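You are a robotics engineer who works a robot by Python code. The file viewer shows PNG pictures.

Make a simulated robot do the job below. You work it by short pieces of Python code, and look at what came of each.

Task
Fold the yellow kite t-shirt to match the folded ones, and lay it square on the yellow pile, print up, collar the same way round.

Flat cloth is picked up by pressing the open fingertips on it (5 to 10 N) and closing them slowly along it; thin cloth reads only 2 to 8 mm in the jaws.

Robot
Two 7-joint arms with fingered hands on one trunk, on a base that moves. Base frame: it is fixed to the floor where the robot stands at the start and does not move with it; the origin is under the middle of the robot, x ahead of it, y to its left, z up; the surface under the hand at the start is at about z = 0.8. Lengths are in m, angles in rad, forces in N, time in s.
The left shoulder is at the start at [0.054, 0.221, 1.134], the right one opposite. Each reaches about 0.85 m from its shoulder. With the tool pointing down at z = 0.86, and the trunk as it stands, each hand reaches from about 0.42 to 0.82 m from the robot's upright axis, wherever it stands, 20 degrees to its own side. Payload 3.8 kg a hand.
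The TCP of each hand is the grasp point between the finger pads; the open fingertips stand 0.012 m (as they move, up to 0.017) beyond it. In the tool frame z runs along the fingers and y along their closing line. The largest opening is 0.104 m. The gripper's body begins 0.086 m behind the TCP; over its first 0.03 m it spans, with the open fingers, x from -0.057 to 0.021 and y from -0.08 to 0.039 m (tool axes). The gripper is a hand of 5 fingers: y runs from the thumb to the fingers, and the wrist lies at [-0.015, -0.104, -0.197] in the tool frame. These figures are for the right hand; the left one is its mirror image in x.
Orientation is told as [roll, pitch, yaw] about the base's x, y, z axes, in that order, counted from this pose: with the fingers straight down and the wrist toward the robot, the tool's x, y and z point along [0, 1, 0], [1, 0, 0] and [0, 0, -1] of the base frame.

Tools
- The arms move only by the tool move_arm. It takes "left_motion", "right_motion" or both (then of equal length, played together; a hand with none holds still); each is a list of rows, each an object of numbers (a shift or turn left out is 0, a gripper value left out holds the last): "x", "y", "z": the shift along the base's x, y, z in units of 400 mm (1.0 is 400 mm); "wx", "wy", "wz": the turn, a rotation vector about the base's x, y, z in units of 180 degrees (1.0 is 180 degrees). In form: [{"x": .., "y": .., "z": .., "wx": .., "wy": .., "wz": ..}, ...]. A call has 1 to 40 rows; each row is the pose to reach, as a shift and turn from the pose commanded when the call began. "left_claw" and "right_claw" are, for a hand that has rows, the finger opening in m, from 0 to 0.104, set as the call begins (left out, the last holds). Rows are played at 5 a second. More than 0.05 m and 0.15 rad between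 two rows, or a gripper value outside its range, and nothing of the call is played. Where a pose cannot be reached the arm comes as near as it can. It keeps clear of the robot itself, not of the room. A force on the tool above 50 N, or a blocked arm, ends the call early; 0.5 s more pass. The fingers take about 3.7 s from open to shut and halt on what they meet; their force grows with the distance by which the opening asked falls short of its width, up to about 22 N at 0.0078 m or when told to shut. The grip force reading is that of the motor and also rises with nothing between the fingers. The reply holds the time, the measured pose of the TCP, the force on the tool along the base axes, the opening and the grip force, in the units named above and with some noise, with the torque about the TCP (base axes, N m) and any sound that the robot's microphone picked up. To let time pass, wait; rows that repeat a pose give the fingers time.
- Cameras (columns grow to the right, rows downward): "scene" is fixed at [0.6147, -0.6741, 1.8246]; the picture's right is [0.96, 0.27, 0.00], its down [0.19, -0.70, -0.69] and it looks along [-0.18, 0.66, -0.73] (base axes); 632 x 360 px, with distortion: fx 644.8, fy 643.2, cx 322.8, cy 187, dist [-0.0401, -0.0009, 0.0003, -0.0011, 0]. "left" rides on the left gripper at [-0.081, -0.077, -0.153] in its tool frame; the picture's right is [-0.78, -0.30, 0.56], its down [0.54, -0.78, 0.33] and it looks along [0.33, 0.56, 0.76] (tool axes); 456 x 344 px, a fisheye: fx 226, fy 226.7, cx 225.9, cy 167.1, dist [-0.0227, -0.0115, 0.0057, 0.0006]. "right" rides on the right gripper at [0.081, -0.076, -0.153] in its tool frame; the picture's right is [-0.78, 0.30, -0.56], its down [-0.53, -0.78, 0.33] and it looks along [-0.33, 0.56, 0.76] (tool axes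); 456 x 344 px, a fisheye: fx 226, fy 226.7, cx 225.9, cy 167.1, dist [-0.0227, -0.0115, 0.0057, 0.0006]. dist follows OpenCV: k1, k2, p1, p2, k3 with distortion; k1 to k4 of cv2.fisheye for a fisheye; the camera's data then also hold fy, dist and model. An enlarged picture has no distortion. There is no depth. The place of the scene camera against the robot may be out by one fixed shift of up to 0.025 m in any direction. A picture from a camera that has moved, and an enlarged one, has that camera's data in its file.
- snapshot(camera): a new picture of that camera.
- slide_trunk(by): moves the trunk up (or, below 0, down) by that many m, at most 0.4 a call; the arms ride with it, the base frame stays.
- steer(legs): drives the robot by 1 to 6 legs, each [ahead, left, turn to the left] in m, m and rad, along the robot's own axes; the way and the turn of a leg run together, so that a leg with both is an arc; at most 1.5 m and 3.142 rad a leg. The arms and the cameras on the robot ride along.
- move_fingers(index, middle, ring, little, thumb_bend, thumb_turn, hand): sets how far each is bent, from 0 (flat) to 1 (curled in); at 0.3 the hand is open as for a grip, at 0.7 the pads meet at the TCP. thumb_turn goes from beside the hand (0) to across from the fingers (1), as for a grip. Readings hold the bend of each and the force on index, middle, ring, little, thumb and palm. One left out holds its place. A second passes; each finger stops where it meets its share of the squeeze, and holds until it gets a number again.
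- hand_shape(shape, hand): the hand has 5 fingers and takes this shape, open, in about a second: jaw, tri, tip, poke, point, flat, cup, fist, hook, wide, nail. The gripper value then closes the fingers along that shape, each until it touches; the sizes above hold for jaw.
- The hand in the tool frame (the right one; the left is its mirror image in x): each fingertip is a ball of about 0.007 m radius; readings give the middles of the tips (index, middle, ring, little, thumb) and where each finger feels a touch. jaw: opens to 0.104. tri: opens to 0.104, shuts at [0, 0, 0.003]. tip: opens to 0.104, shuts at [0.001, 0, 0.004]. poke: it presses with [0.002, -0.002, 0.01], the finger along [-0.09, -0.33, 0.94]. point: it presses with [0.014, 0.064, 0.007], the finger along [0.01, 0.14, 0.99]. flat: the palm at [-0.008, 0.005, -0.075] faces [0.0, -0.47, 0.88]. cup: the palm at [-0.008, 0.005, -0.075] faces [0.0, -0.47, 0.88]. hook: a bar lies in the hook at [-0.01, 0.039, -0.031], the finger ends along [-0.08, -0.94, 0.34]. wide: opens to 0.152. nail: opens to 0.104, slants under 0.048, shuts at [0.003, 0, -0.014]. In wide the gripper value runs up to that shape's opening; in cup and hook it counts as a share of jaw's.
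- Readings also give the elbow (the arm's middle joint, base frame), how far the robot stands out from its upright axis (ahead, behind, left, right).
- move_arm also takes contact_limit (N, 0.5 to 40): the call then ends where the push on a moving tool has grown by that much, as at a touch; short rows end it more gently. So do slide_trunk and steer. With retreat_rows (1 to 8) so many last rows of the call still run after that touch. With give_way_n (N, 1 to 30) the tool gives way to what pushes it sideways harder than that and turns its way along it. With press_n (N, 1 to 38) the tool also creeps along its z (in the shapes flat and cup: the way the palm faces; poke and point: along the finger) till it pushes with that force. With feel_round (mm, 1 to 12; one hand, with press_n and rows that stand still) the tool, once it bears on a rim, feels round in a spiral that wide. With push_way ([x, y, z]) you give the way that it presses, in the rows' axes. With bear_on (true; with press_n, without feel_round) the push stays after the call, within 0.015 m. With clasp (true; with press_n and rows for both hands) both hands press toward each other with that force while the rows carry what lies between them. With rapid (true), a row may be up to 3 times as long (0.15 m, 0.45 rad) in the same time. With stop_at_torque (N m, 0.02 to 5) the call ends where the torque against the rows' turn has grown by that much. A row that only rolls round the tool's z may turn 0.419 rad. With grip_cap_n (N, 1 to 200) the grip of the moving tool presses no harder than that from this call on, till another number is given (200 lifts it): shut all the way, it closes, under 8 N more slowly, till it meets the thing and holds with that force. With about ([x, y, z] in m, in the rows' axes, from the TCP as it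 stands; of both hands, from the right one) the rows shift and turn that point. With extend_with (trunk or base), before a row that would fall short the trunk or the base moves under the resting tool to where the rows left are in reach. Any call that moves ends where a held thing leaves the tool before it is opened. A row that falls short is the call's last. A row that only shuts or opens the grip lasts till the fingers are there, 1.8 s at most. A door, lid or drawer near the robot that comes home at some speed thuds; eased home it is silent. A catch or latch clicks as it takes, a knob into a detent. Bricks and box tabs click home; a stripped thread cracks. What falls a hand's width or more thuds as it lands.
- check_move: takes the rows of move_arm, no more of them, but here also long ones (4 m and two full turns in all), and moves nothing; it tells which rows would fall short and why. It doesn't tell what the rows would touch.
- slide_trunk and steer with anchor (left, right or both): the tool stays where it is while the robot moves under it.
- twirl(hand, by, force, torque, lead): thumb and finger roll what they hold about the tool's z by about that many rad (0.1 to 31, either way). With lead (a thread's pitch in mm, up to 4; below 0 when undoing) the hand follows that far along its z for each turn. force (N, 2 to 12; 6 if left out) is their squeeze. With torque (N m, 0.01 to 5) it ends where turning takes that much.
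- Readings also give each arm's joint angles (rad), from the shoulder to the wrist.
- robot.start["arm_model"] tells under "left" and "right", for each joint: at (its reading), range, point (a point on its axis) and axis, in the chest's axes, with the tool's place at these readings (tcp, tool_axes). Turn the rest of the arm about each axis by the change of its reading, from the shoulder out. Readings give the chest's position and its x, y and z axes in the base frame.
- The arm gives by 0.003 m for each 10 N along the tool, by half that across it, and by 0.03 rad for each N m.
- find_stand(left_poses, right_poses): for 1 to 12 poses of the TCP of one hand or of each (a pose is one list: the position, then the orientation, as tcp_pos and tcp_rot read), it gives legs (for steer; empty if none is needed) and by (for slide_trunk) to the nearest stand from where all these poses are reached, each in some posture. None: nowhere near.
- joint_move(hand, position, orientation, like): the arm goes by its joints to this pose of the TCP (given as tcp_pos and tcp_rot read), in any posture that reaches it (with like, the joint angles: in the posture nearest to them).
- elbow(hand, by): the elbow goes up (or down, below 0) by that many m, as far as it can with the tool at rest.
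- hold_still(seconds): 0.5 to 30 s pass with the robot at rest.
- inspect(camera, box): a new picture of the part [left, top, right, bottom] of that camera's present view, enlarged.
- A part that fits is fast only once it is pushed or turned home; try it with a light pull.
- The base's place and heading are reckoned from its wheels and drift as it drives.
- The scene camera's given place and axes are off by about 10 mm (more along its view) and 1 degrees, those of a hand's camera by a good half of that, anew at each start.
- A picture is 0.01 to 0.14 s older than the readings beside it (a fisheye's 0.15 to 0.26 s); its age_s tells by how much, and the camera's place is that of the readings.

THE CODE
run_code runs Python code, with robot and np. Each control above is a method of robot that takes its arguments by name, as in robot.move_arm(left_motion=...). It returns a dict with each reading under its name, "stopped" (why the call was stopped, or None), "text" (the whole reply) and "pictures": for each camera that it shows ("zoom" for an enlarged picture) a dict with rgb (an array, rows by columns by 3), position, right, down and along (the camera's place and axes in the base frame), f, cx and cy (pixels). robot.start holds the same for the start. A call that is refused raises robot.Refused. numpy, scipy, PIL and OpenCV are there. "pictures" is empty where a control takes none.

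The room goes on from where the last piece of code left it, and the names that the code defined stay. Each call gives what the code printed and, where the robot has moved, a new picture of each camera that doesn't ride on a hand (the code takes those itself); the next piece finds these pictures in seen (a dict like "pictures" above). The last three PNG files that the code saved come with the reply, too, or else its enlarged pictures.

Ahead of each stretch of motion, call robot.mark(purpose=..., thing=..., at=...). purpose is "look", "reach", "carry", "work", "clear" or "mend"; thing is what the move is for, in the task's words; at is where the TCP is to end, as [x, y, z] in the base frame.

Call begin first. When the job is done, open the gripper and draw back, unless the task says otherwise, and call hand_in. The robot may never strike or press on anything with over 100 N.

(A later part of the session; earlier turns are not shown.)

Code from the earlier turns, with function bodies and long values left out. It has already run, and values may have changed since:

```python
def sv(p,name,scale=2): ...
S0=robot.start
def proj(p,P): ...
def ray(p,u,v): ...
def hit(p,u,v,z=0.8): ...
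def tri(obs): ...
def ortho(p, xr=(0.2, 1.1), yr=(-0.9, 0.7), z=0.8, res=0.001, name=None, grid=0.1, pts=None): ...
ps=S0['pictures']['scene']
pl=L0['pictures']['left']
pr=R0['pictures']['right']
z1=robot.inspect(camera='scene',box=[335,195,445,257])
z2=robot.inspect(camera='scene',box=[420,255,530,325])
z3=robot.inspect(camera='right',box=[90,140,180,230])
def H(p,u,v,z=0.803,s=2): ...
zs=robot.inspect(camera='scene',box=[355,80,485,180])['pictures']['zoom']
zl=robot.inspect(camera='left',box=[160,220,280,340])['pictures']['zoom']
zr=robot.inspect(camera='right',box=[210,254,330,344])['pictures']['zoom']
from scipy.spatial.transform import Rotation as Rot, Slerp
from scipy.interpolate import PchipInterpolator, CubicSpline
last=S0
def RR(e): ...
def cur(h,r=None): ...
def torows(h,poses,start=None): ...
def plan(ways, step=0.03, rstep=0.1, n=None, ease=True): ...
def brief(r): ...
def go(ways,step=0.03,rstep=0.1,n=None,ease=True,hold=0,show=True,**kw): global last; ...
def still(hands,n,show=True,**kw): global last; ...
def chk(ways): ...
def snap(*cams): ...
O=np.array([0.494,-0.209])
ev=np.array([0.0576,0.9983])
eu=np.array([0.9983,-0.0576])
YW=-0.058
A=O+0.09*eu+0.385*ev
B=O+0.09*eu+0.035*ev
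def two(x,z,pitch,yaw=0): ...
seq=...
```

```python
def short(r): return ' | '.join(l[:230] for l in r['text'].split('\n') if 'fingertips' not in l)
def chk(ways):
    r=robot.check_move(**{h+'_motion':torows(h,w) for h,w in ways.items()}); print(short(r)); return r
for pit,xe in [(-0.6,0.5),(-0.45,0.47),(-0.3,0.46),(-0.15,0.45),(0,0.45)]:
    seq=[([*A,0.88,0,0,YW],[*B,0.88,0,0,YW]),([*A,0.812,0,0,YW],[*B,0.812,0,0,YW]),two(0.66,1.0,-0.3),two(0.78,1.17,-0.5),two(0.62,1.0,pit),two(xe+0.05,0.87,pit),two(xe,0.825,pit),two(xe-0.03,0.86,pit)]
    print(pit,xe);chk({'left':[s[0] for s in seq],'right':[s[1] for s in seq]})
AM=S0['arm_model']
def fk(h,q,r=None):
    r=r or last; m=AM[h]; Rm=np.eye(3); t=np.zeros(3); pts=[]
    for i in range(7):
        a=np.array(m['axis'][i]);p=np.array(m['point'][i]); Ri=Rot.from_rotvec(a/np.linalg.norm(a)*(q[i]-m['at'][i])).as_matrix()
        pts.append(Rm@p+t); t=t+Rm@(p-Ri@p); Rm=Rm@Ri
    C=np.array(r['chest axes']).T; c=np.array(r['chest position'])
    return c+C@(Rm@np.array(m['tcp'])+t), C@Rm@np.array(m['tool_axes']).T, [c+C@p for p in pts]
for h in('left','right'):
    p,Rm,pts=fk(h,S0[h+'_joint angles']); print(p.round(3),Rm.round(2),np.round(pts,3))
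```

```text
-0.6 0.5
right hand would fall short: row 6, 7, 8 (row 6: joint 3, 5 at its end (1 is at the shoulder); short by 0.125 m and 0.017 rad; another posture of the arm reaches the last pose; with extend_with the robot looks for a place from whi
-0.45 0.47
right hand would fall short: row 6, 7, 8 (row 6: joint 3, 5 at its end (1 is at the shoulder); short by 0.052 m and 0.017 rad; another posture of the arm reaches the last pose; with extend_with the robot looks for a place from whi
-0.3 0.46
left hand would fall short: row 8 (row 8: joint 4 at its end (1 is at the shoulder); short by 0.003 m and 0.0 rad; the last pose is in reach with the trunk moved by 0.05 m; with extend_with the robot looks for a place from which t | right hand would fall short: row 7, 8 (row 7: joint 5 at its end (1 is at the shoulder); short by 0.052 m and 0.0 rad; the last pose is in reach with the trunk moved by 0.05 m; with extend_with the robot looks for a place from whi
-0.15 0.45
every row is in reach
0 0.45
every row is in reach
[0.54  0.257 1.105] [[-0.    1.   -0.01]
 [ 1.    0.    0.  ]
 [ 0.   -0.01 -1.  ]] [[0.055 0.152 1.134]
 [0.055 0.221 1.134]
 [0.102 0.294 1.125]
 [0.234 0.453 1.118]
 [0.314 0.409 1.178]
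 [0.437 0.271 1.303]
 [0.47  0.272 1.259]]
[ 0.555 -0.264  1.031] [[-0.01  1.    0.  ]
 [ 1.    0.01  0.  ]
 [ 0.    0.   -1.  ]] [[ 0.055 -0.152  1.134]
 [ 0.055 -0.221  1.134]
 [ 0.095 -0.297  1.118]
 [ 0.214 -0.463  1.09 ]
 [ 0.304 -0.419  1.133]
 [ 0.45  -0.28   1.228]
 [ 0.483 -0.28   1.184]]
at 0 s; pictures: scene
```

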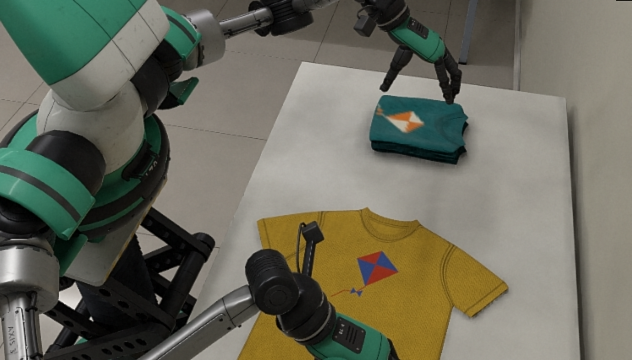

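```python
from scipy.optimize import least_squares
R0m=np.array([[0,1,0],[1,0,0],[0,0,-1]],float).T
def ik(h,pose,q0,r=None,w=0.02):
    Rt=RR(pose[3:]).as_matrix()@R0m; rg=np.array(AM[h]['range']); q0=np.clip(q0,rg[:,0]+.03,rg[:,1]-.03)
    def f(q):
        p,Rm,_=fk(h,q,r); return np.r_[(p-pose[:3])*10,Rot.from_matrix(Rm@Rt.T).as_rotvec()*2,w*(q-q0)]
    s=least_squares(f,q0,bounds=(rg[:,0]+.02,rg[:,1]-.02)); e=f(s.x)
    return s.x,np.linalg.norm(e[:3])/10,np.linalg.norm(e[3:6])/2
qL=np.array(S0['left_joint angles']); qR=np.array(S0['right_joint angles']); qR2=qR+[0,0,0,0,np.pi,-2*qR[5],np.pi]
for pose in [[0.586,-0.179,0.88,0,0,YW],[0.78,-.175,1.17,0,-0.5,0],[0.47,-.175,.825,0,-.5,0],[0.76,-.175,.812,0,0,0],[0.55,-.175,.83,0,-.6,0],[0.6,-.1,.812,0,0,0.8],[0.6,-.1,.812,0,0,1.57],[0.55,-.1,.812,0,0,-0.8],[0.55,-.2,.812,0,0,-1.57]]:
    pose=np.array(pose);print(pose)
    for q in(qR,qR2):
        s=ik('right',pose,q); print('   ',s[0].round(2),round(s[1],3),round(s[2],3),'elbow',fk('right',s[0])[2][3].round(2))
```

```text
[ 0.586 -0.179  0.88   0.     0.    -0.058]
    [ 1.15  0.81 -1.03  1.81 -2.44  1.35 -2.22] 0.0 0.0 elbow [ 0.25 -0.41  1.03]
    [ 1.15  0.81 -1.03  1.81  0.71 -1.35  0.92] 0.0 0.0 elbow [ 0.25 -0.41  1.03]
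[ 0.78  -0.175  1.17   0.    -0.5    0.   ]
    [ 1.71  0.44 -0.99  1.08 -2.47  1.06 -2.58] 0.0 0.0 elbow [ 0.33 -0.32  1.15]
    [ 1.71  0.43 -0.99  1.08  0.67 -1.06  0.56] 0.0 0.0 elbow [ 0.33 -0.32  1.15]
[ 0.47  -0.175  0.825  0.    -0.5    0.   ]
    [ 2.14  0.64 -2.55  2.31 -2.84  1.33 -0.93] 0.018 0.201 elbow [ 0.29 -0.38  1.21]
    [ 0.68  1.15 -1.19  2.34 -0.3  -1.14  1.54] 0.0 0.0 elbow [ 0.14 -0.48  1.02]
[ 0.76  -0.175  0.812  0.     0.     0.   ]
    [ 1.39  0.19 -1.08  0.52 -2.31  0.87 -2.79] 0.0 0.001 elbow [ 0.33 -0.25  1.05]
    [ 1.39  0.19 -1.08  0.52  0.83 -0.87  0.35] 0.0 0.001 elbow [ 0.33 -0.25  1.05]
[ 0.55  -0.175  0.83   0.    -0.6    0.   ]
    [ 0.04  0.34 -0.08  2.07 -2.84  0.68 -2.98] 0.014 0.206 elbow [ 0.05 -0.32  0.86]
    [ 0.7   1.   -1.09  2.1  -0.33 -1.01  1.49] 0.0 0.0 elbow [ 0.16 -0.45  0.99]
[ 0.6   -0.1    0.812  0.     0.     0.8  ]
    [ 1.84  0.64 -2.1   1.53 -1.59  0.47 -2.98] 0.004 0.05 elbow [ 0.3  -0.38  1.15]
    [ 1.1   0.63 -1.03  1.47  1.15 -1.   -0.14] 0.0 0.0 elbow [ 0.27 -0.37  1.  ]
[ 0.6   -0.1    0.812  0.     0.     1.57 ]
    [ 1.87  0.35 -2.55  1.   -2.84 -0.9  -1.96] 0.011 0.243 elbow [ 0.33 -0.31  1.15]
    [ 1.16  0.37 -0.83  0.99  1.46 -1.41 -1.21] 0.0 0.0 elbow [ 0.3  -0.31  1.  ]
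[ 0.55  -0.1    0.812  0.     0.    -0.8  ]
    [ 1.12  0.41 -1.19  1.63 -2.76  1.85 -1.4 ] 0.0 0.0 elbow [ 0.29 -0.31  0.98]
    [ 1.12  0.41 -1.19  1.63  0.38 -1.85  1.75] 0.0 0.0 elbow [ 0.29 -0.31  0.98]
[ 0.55  -0.2    0.812  0.     0.    -1.57 ]
    [ 1.38  0.49 -1.43  1.4  -2.29  1.99 -0.74] 0.0 0.0 elbow [ 0.31 -0.33  1.04]
    [ 1.37  0.49 -1.43  1.4   0.85 -1.99  2.4 ] 0.0 0.0 elbow [ 0.31 -0.33  1.04]
at 0 s; pictures: none, as the robot has not moved
```

```python
tgt=np.array([*B,0.92,0,0,YW]); qT=ik('right',tgt,qR2)[0]; print(qT.round(2))
for s in np.linspace(0,1,11):
    p,Rm,pts=fk('right',qR+(qT-qR)*s); print(round(s,1),p.round(3),Rm[:,2].round(2),'cam',(p+Rm@[0.081,-0.076,-0.153]).round(2))
```

```text
[ 1.22  0.81 -1.    1.82  0.77 -1.43  0.9 ]
0.0 [ 0.555 -0.264  1.031] [ 0.  0. -1.] cam [ 0.48 -0.18  1.18]
0.1 [ 0.555 -0.158  1.052] [-0.03  0.53 -0.85] cam [ 0.49 -0.17  1.23]
0.2 [ 0.547 -0.08   1.111] [-0.09  0.91 -0.4 ] cam [ 0.51 -0.18  1.26]
0.3 [ 0.551 -0.048  1.187] [-0.04  0.98  0.18] cam [ 0.54 -0.22  1.27]
0.4 [ 0.578 -0.061  1.248] [0.17 0.74 0.65] cam [ 0.57 -0.25  1.23]
0.5 [ 0.622 -0.103  1.271] [0.52 0.31 0.8 ] cam [ 0.58 -0.25  1.17]
0.6 [ 0.669 -0.151  1.242] [ 0.82 -0.1   0.56] cam [ 0.57 -0.23  1.1 ]
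0.7 [ 0.697 -0.186  1.171] [ 0.94 -0.34  0.05] cam [ 0.54 -0.19  1.07]
0.8 [ 0.694 -0.2    1.078] [ 0.79 -0.36 -0.5 ] cam [ 0.52 -0.14  1.06]
0.9 [ 0.654 -0.195  0.988] [ 0.43 -0.21 -0.88] cam [ 0.51 -0.11  1.07]
1.0 [ 0.586 -0.179  0.92 ] [-0.  0. -1.] cam [ 0.51 -0.09  1.07]
at 0 s; pictures: none, as the robot has not moved
```

```python
robot.mark(purpose='reach',thing='yellow kite t-shirt (far fold line at hem and shoulder)',at=[float(B[0]),float(B[1]),0.812])
try:
    last=robot.joint_move(hand='right',position=[float(B[0]),float(B[1]),0.92],orientation=[0,0,YW],like=[float(v) for v in qT]); brief(last); print(last['right_joint angles'])
    go({'left':[[*A,0.87,0,0,YW]],'right':[[*B,0.87,0,0,YW]]},step=0.035,left_claw=0.055,right_claw=0.055)
    print(last['left_fingertips'],last['right_fingertips'],last['chest position'])
    l,r=snap('left','right')
    ortho(l,xr=(0.4,0.8),yr=(-0.05,0.35),z=0.803,res=0.0005,name='a.png',grid=0.05,pts=[A])
    ortho(r,xr=(0.4,0.8),yr=(-0.35,0.05),z=0.803,res=0.0005,name='b.png',grid=0.05,pts=[B])
except robot.Refused as e: print(e)
```

```text
t 4.7 stopped None
left [0.5401, 0.2574, 1.1044] [0.002, 0.011, 0.005] F [-0.3, 0.2, 0.2] gap 0.1036 gf 0.0 ff [0.0, 0.0, 0.1, 0.0, 0.0, 0.0]
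right [0.5864, -0.1794, 0.9196] [-0.002, 0.0, -0.056] F [-0.3, 0.6, -0.5] gap 0.1038 gf 0.1 ff [0.0, 0.0, 0.0, 0.0, 0.1, 0.1]
[1.196, 0.796, -0.967, 1.819, 0.75, -1.442, 0.885]
t 7.8 stopped None
left [0.6062, 0.1706, 0.8705] [-0.002, 0.0, -0.061] F [0.1, -0.1, -0.1] gap 0.0549 gf 0.1 ff [0.0, 0.0, 0.1, 0.0, 0.0, 0.0]
right [0.5854, -0.1796, 0.8702] [-0.002, 0.002, -0.058] F [0.0, 0.1, -0.1] gap 0.0549 gf 0.1 ff [0.1, 0.1, 0.0, 0.0, 0.1, 0.0]
["left joints allow a turn about the tool's z of: [1.92, -2.269]", "right joints allow a turn about the tool's z of: [2.443, -2.443]"]
[[-0.006, 0.0343, 0.004], [0.0109, 0.0344, 0.003], [0.0272, 0.0357, 0.0], [0.0421, 0.0369, -0.0122], [0.0003, -0.0348, 0.0028]] [[0.0059, 0.0346, 0.0041], [-0.0118, 0.035, 0.0037], [-0.0272, 0.0349, 0.0001], [-0.0429, 0.0364, -0.0127], [0.0002, -0.0346, 0.0027]] [0.0152, 0.0001, 1.1403]
at 8 s; pictures: scene, a.png, b.png
```

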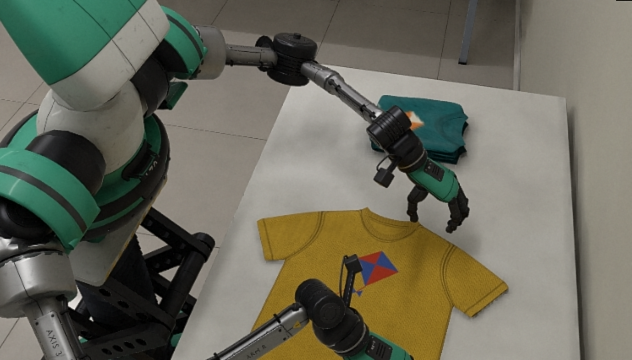

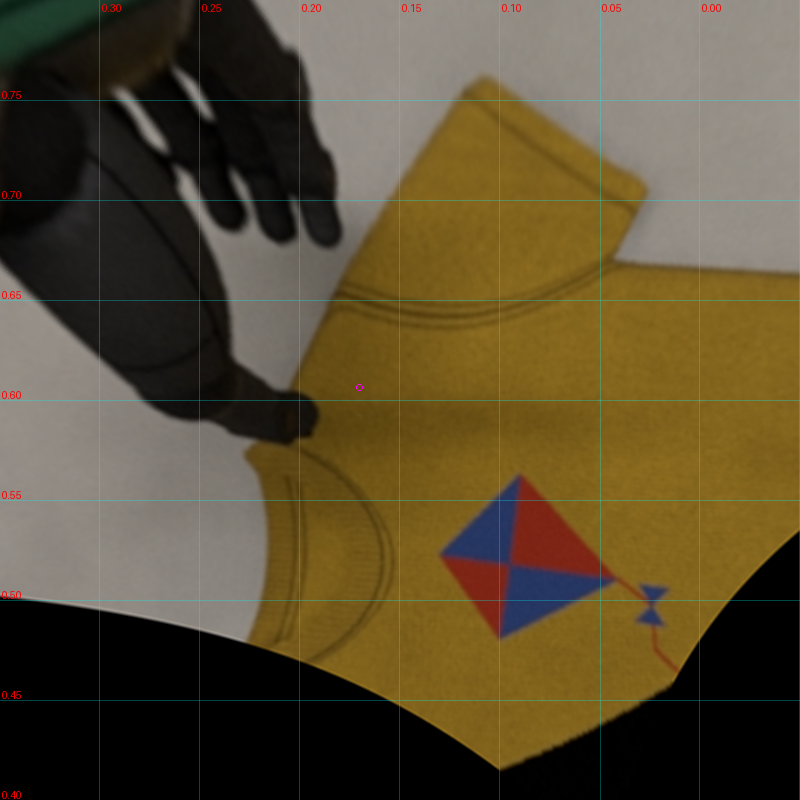

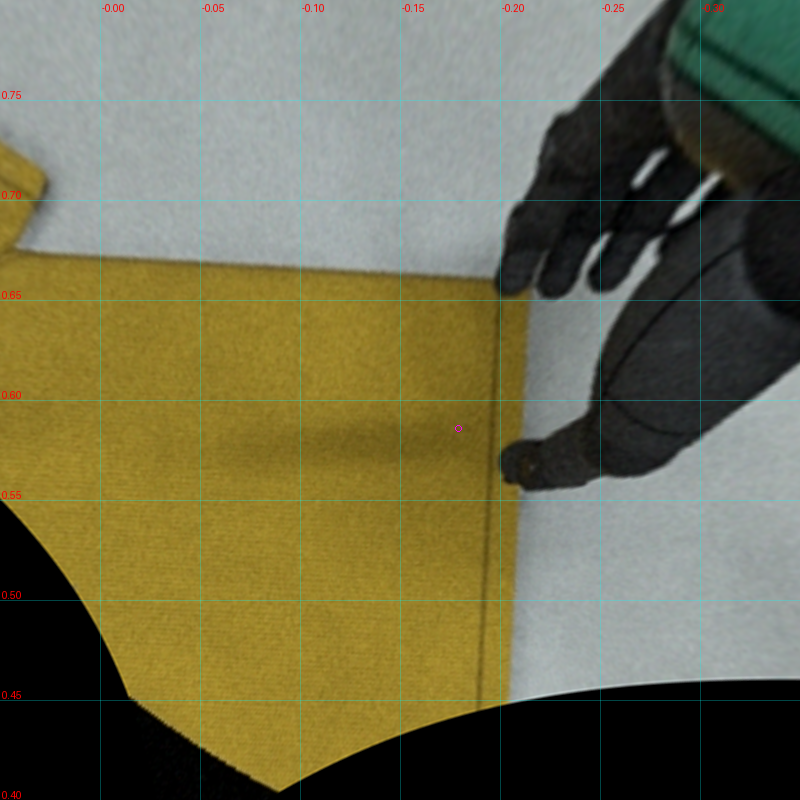

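```python
A=A+[0.002,0]
go({'left':[[*A,0.822,0,0,YW]],'right':[[*B,0.822,0,0,YW]]},step=0.015)
still(['left','right'],8,press_n=7)
```

```text
t 9.4 stopped None
left [0.6081, 0.1702, 0.8222] [-0.002, 0.0, -0.052] F [0.1, 0.2, 0.2] gap 0.0549 gf 0.1 ff [0.0, 0.0, 0.0, 0.1, 0.0, 0.0]
right [0.5859, -0.1787, 0.8221] [0.0, 0.002, -0.058] F [-0.4, 0.1, 0.0] gap 0.0549 gf 0.1 ff [0.0, 0.1, 0.1, 0.1, 0.0, 0.0]
["left joints allow a turn about the tool's z of: [1.92, -2.094]", "right joints allow a turn about the tool's z of: [2.269, -2.269]"]
t 11.3 stopped None
left [0.6073, 0.1699, 0.8072] [-0.002, -0.002, -0.052] F [-0.2, 0.7, 7.1] gap 0.0549 gf 0.1 ff [0.1, 0.1, 0.0, 0.0, 0.0, 0.0]
right [0.586, -0.1788, 0.8167] [0.002, -0.009, -0.057] F [-0.5, -0.3, 6.8] gap 0.055 gf 0.1 ff [0.1, 0.1, 0.0, 0.0, 0.0, 0.1]
["left joints allow a turn about the tool's z of: [1.745, -2.094]", "right joints allow a turn about the tool's z of: [2.269, -2.269]"]
at 11 s; pictures: scene
```

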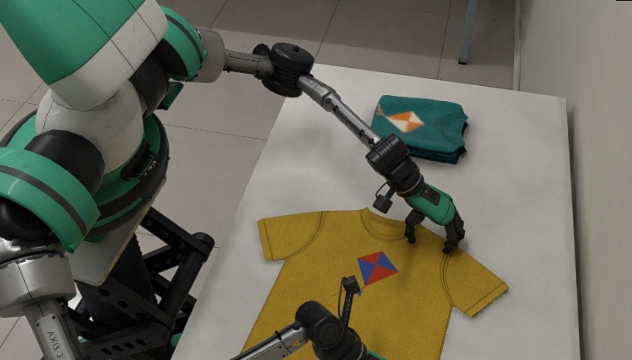

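```python
print(last['left_torque'],last['right_torque'])
robot.mark(purpose='work',thing='yellow kite t-shirt (pinch the far fold line)',at=[float(B[0]),float(B[1]),0.815])
still(['left','right'],13,press_n=7,left_claw=0.0,right_claw=0.0)
print(last['left_fingertips'],last['right_fingertips'])
l,r=snap('left','right'); sv(l,'a.png');sv(r,'b.png')
sv(robot.inspect(camera='scene',box=[360,190,520,300])['pictures']['zoom'],'c.png',2)
```

```text
[-0.02, 0.1, -0.01] [-0.05, -0.2, -0.01]
t 16.7 stopped None
left [0.6075, 0.1695, 0.8083] [-0.002, -0.004, -0.054] F [0.5, -0.9, 6.0] gap 0.0 gf 22.2 ff [0.0, 0.1, 0.0, 0.0, 0.1, 0.0]
right [0.5861, -0.1774, 0.8172] [0.005, -0.007, -0.057] F [-1.0, 0.7, 7.3] gap 0.0 gf 22.3 ff [0.1, 0.0, 0.1, 0.0, 0.0, 0.1]
["left joints allow a turn about the tool's z of: [1.745, -2.094]", "right joints allow a turn about the tool's z of: [2.269, -2.269]"]
[[-0.0071, 0.0027, 0.0036], [0.0116, 0.0024, 0.006], [0.0281, -0.0002, -0.0007], [0.0433, 0.0015, -0.012], [0.0004, -0.0129, 0.0037]] [[0.0047, 0.0048, 0.0054], [-0.0109, 0.0032, 0.0037], [-0.027, -0.0005, 0.0009], [-0.0435, 0.0014, -0.0115], [-0.0004, -0.0112, 0.0038]]
at 17 s; pictures: scene, a.png, b.png, c.png
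```

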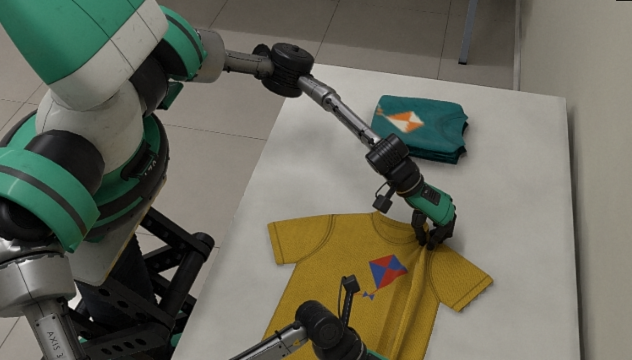

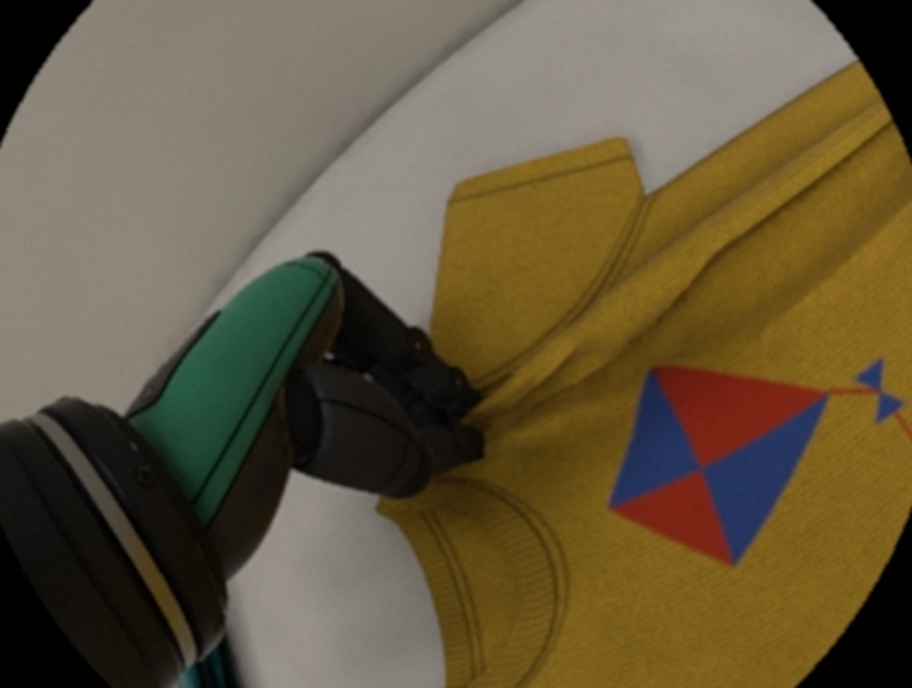

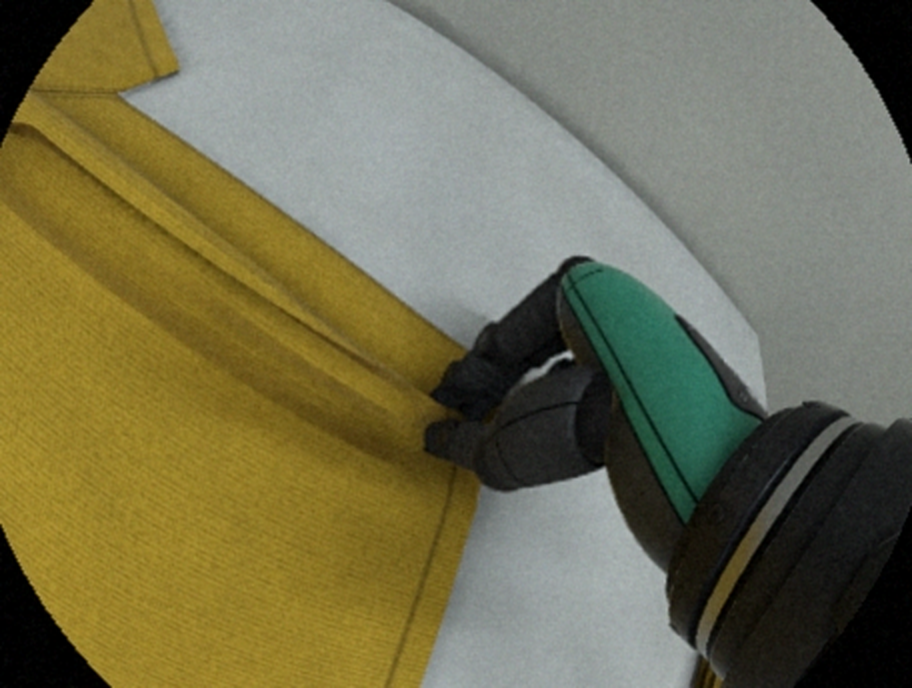

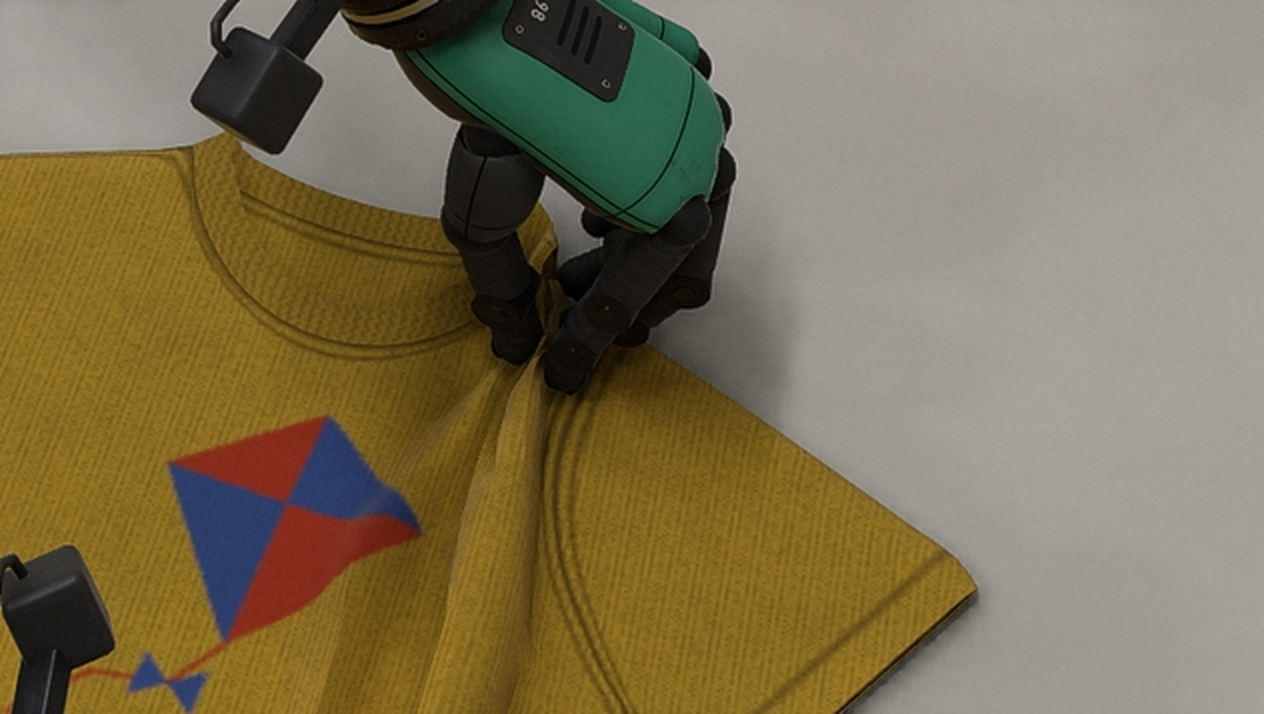

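```python
DZ={'left':-0.004,'right':0.005}   # told z minus true z, from the touches
robot.mark(purpose='work',thing='yellow kite t-shirt (lift to turn it over with one side folded in)',at=[0.78,-0.175,1.17])
go({'left':[[0.61,0.171,0.85+DZ['left'],0,0,YW],[0.635,0.173,0.95+DZ['left'],0,-0.1,-0.04]],'right':[[0.589,-0.179,0.85+DZ['right'],0,0,YW],[0.62,-0.179,0.95+DZ['right'],0,-0.1,-0.04]]},step=0.02)
l,r=snap('left','right'); sv(l,'a.png');sv(r,'b.png')
sv(robot.inspect(camera='scene',box=[260,150,560,360])['pictures']['zoom'],'c.png',2)
```

```text
t 19.2 stopped None
left [0.6352, 0.1732, 0.9406] [0.007, -0.1, -0.046] F [-0.2, -0.9, -0.3] gap 0.0 gf 22.1 ff [0.1, 0.0, 0.1, 0.0, 0.0, 0.1]
right [0.6204, -0.1805, 0.9501] [0.0, -0.089, -0.043] F [-0.1, 1.3, -0.5] gap 0.0 gf 21.5 ff [0.0, 0.0, 0.0, 0.0, 0.1, 0.0]
["left joints allow a turn about the tool's z of: [1.92, -2.094]", "right joints allow a turn about the tool's z of: [2.269, -2.269]"]
at 20 s; pictures: scene, a.png, b.png, c.png
```

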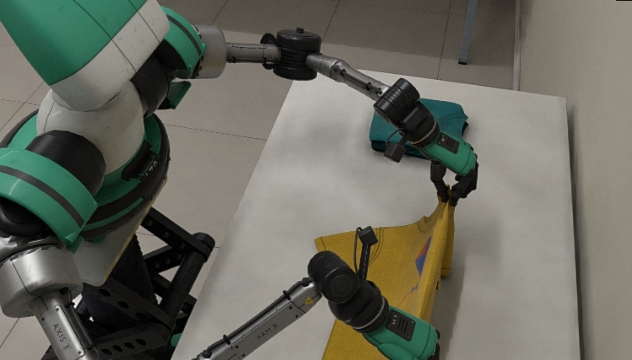

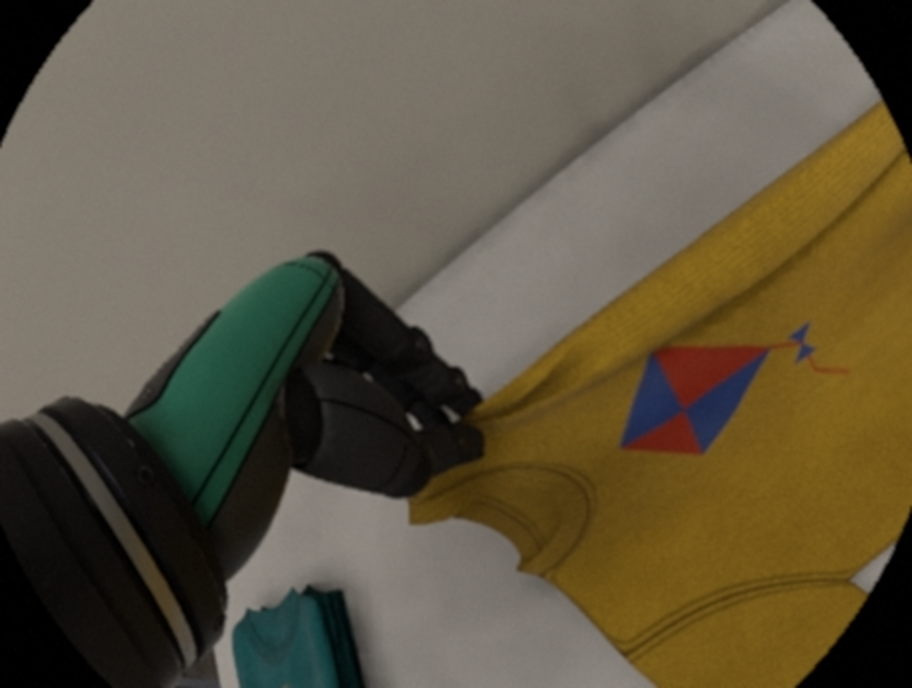

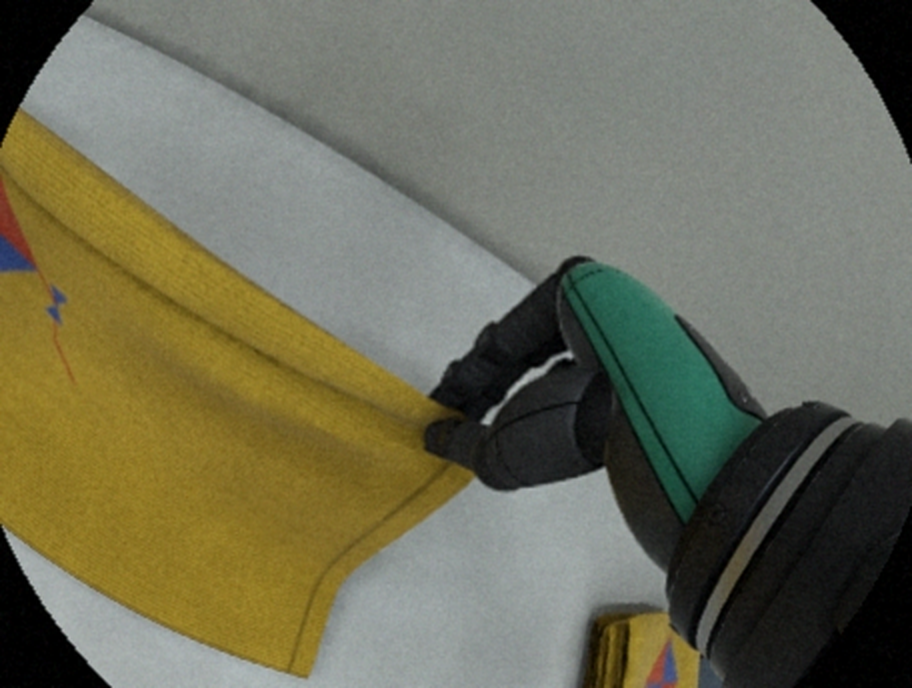

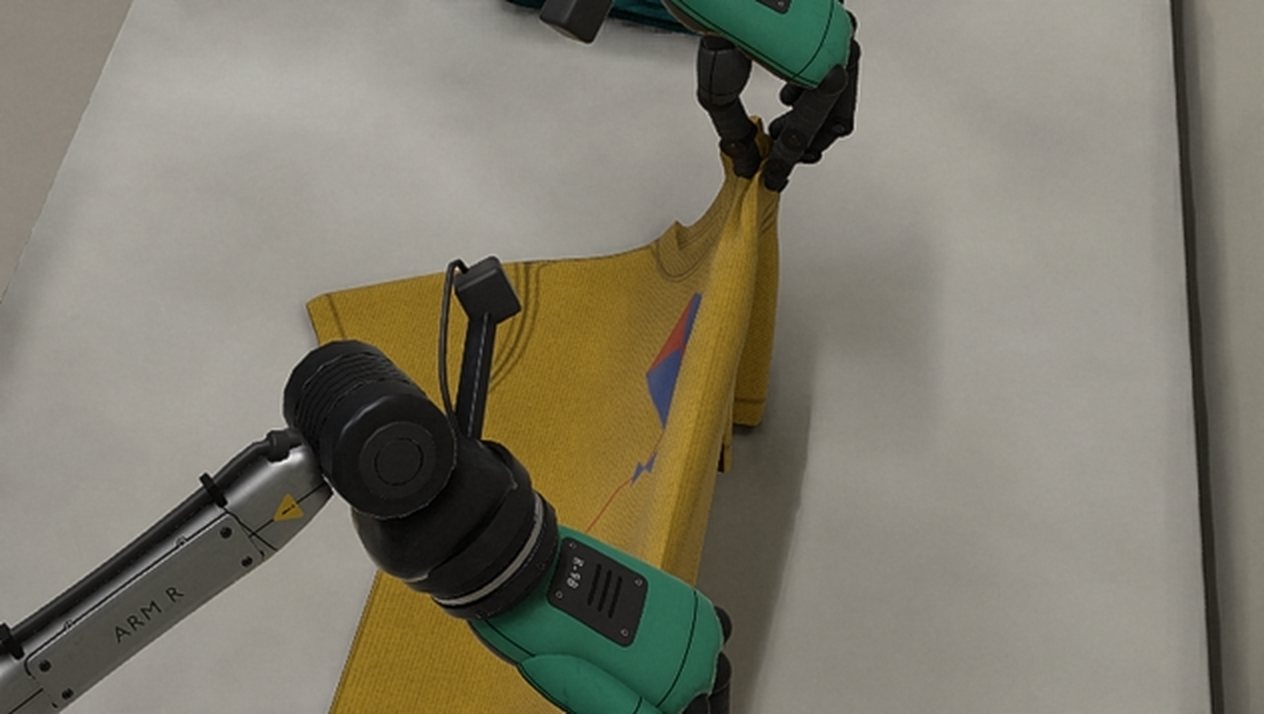

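```python
def two(x,z,pitch,yc=0.0,half=0.176):
    return [x,yc+half,z+DZ['left'],0,pitch,0],[x,yc-half,z+DZ['right'],0,pitch,0]
def W(seq): return {'left':[s[0] for s in seq],'right':[s[1] for s in seq]}
up=[two(0.70,1.06,-0.3),two(0.78,1.16,-0.5)]
chk(W(up+[two(0.78,1.12,-0.5),two(0.62,0.97,-0.5),two(0.52,0.86,-0.5),two(0.47,0.822,-0.5),two(0.44,0.85,-0.5)]))
go(W(up),step=0.02,hold=2)
l,r=snap('left','right'); sv(l,'a.png');sv(r,'b.png')
```

```text
every row is in reach
t 23.2 stopped None
left [0.7804, 0.1759, 1.1564] [-0.004, -0.497, 0.002] F [-0.1, 0.2, -0.5] gap 0.0 gf 21.7 ff [0.0, 0.1, 0.1, 0.0, 0.0, 0.0]
right [0.7794, -0.1757, 1.165] [0.0, -0.504, 0.002] F [-0.4, 0.8, 0.3] gap 0.0 gf 21.5 ff [0.0, 0.1, 0.0, 0.0, 0.0, 0.0]
["left joints allow a turn about the tool's z of: [0.873, -1.047]", "right joints allow a turn about the tool's z of: [1.047, -0.873]"]
at 24 s; pictures: scene, a.png, b.png
```

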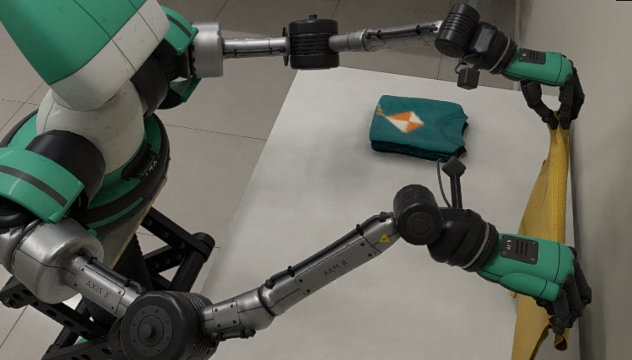

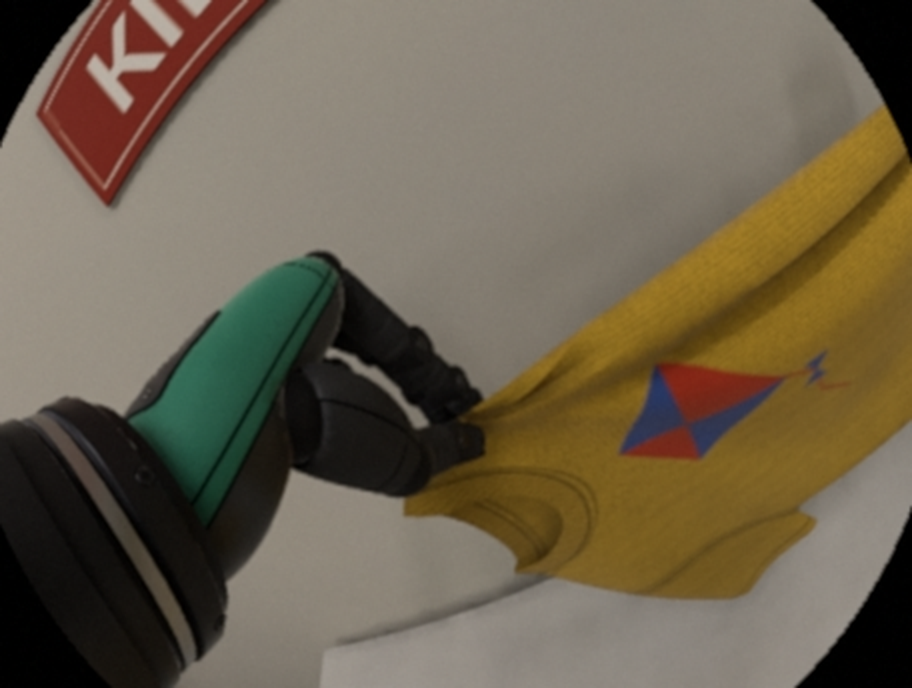

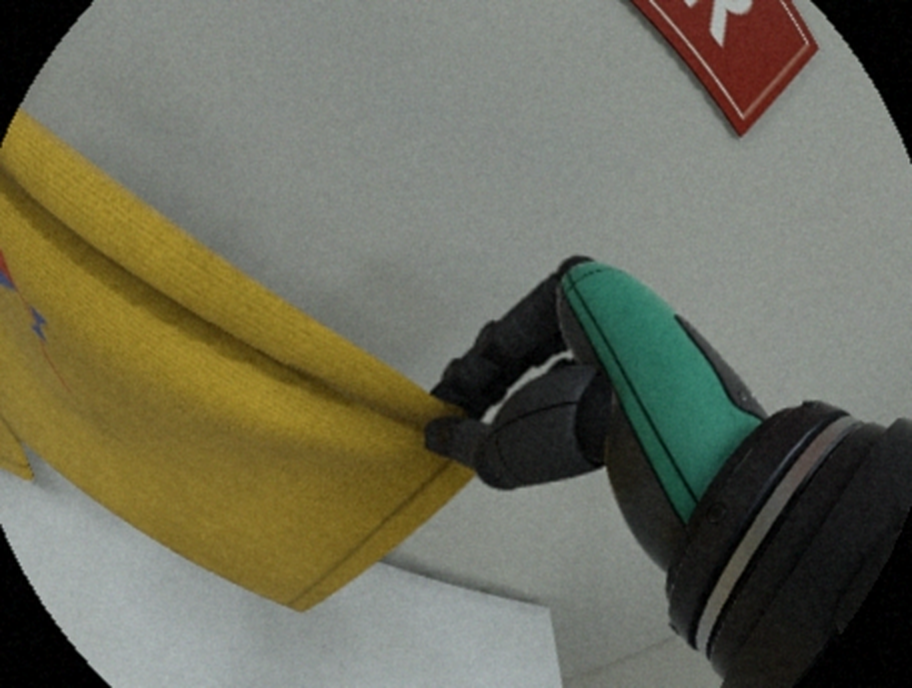

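```python
a=robot.inspect(camera='scene',box=[460,100,632,360])['pictures']['zoom']; sv(a,'a.png',2)
b=robot.inspect(camera='left',box=[280,200,440,330])['pictures']['zoom']; sv(b,'b.png',2)
print(a['rgb'].shape,b['rgb'].shape)
print(tri([(l,815/2,520/2),(r,32/2,478/2)]))
for z in(0.8,0.83,0.86): print(z,hit(l,745/2,594/2,z),hit(l,815/2,520/2,z))
```

```text
(357, 632, 3) (456, 456, 3)
(array([0.77239782, 0.030773  , 0.88288869]), [np.float64(0.0009736790961347695), np.float64(0.0009736790961349308)])
0.8 [0.77052623 0.10984081 0.8       ] [0.80058542 0.0166759  0.8       ]
0.83 [0.76193515 0.10881479 0.83      ] [0.7900098  0.02180073 0.83      ]
0.86 [0.75334407 0.10778877 0.86      ] [0.77943418 0.02692556 0.86      ]
at 24 s; pictures: a.png, b.png
```

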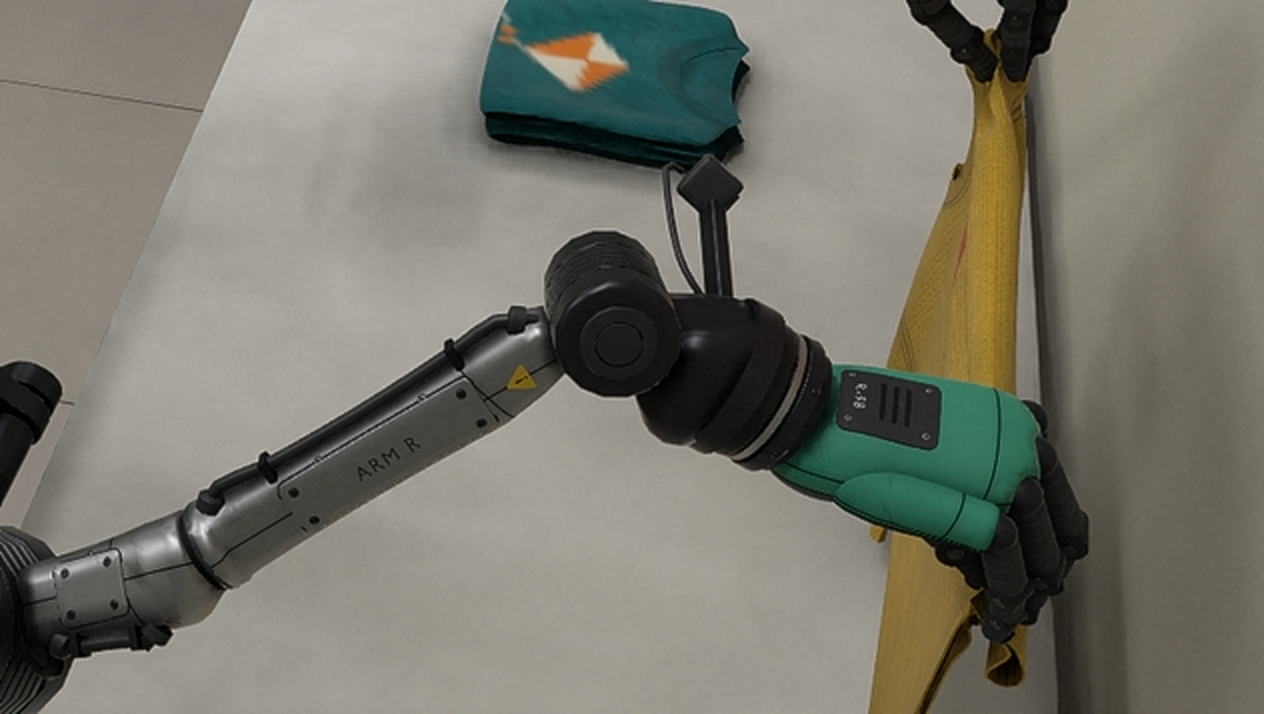

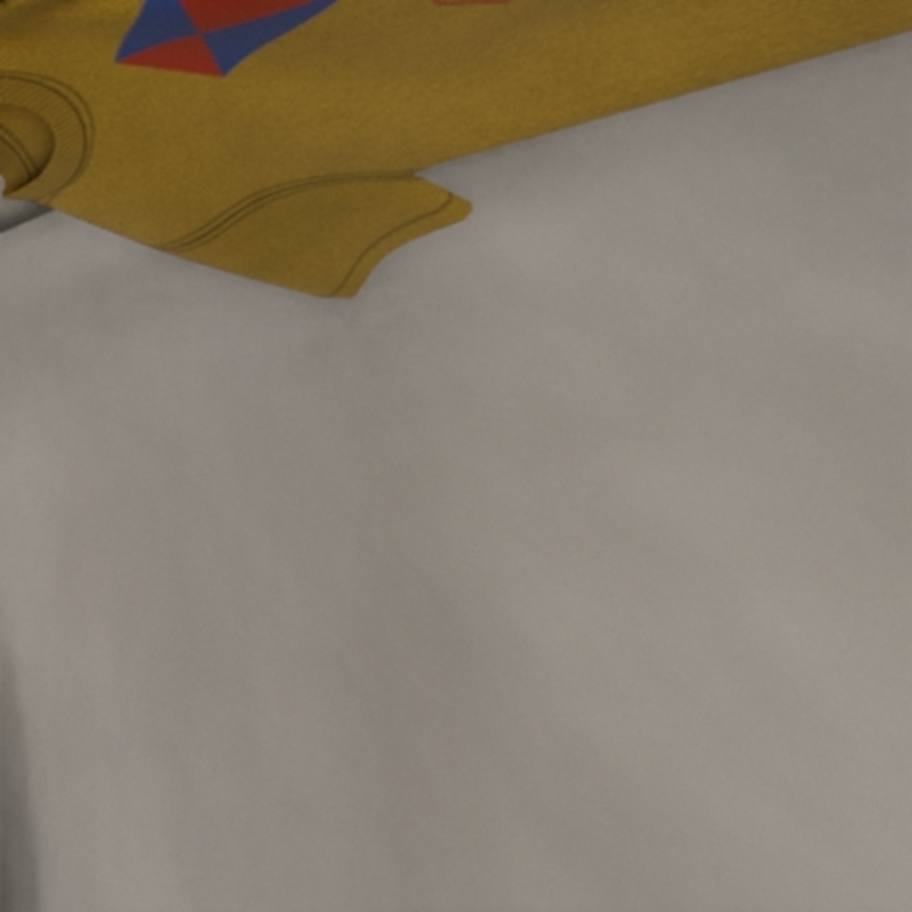

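```python
robot.mark(purpose='work',thing='yellow kite t-shirt (lay it print down, first side folded in)',at=[0.46,-0.176,0.825])
s1=[two(0.812,1.152,-0.55),two(0.802,1.132,-0.55),two(0.75,1.10,-0.5),two(0.66,1.03,-0.5)]
s2=[two(0.55,0.92,-0.5),two(0.48,0.845,-0.45),two(0.46,0.82,-0.45)]
c=chk(W(s1+s2))
if 'every row' in c['text']:
    go(W(s1),step=0.015)
    l,r=snap('left','right'); sv(l,'a.png');sv(r,'b.png')
    sv(robot.inspect(camera='scene',box=[360,130,600,360])['pictures']['zoom'],'c.png',2)
```

```text
every row is in reach
t 28.3 stopped None
left [0.6596, 0.1765, 1.0249] [-0.007, -0.499, 0.005] F [-0.2, -0.2, 0.0] gap 0.0 gf 21.9 ff [0.0, 0.1, 0.0, 0.0, 0.0, 0.0]
right [0.6599, -0.1754, 1.0348] [-0.002, -0.502, 0.0] F [-0.3, 1.1, 0.3] gap 0.0 gf 22.2 ff [0.0, 0.0, 0.0, 0.0, 0.0, 0.1]
["left joints allow a turn about the tool's z of: [3.491, -1.396]", "right joints allow a turn about the tool's z of: [2.443, -3.316]"]
at 29 s; pictures: scene, a.png, b.png, c.png
```

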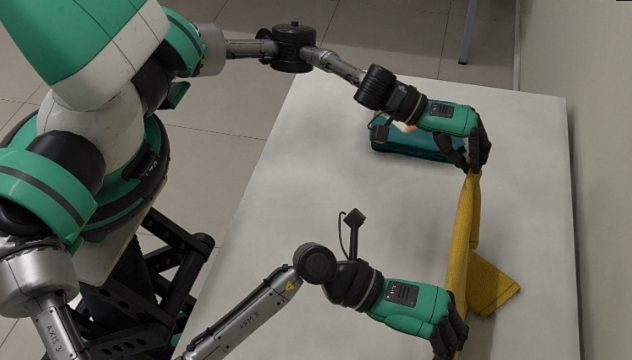

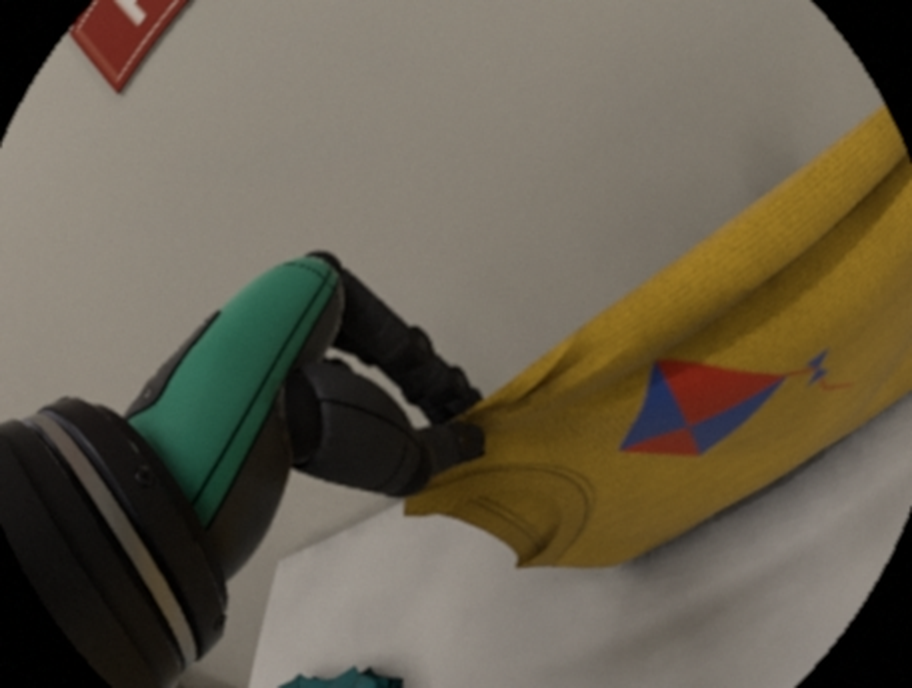

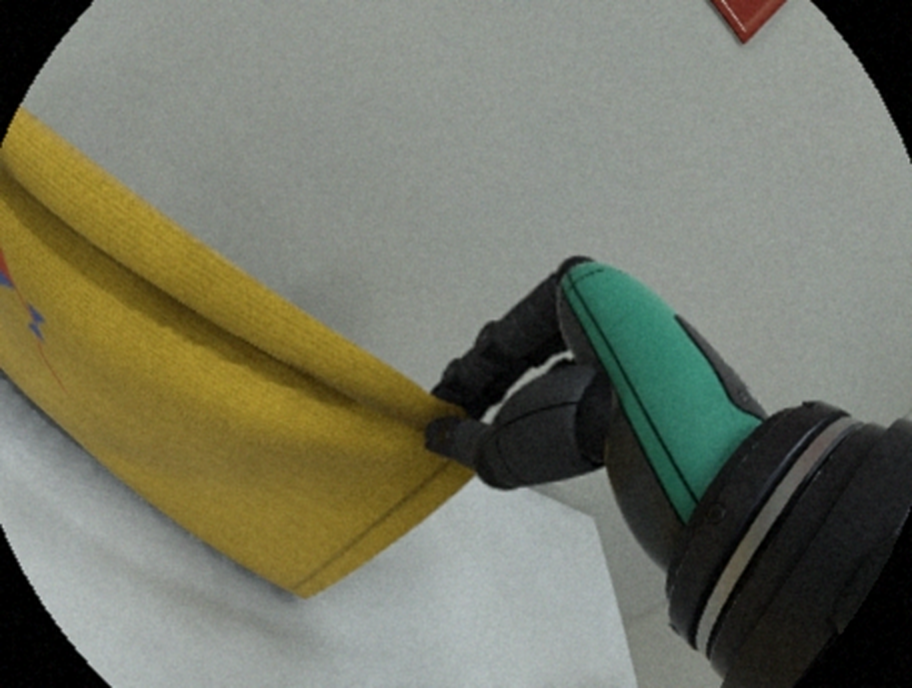

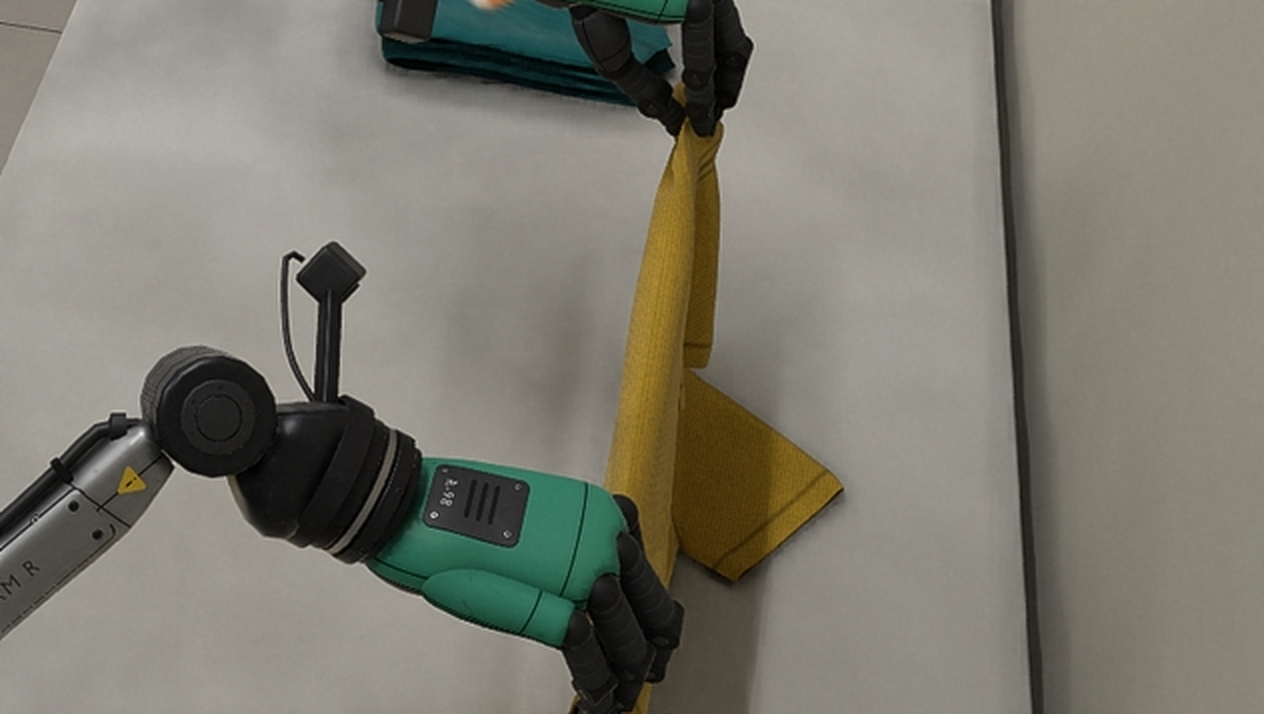

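```python
s2=[two(0.615,1.0,-0.5),two(0.55,0.925,-0.5),two(0.485,0.85,-0.45),two(0.455,0.82,-0.45)]
c=chk(W(s2+[two(0.435,0.85,-0.3)]))
go(W(s2),step=0.015)
l,r=snap('left','right'); sv(l,'a.png');sv(r,'b.png')
sv(robot.inspect(camera='scene',box=[260,150,560,360])['pictures']['zoom'],'c.png',2)
```

```text
every row is in reach
t 34.5 stopped None
left [0.4548, 0.1756, 0.8167] [0.002, -0.455, -0.002] F [-0.3, -0.5, -0.3] gap 0.0 gf 22.2 ff [0.0, 0.1, 0.1, 0.0, 0.0, 0.1]
right [0.455, -0.1763, 0.8259] [-0.002, -0.45, -0.002] F [-0.2, 1.0, 1.1] gap 0.0 gf 22.1 ff [0.1, 0.0, 0.0, 0.1, 0.1, 0.1]
["left joints allow a turn about the tool's z of: [0.873, -1.92]", "right joints allow a turn about the tool's z of: [1.92, -0.873]"]
at 35 s; pictures: scene, a.png, b.png, c.png
```

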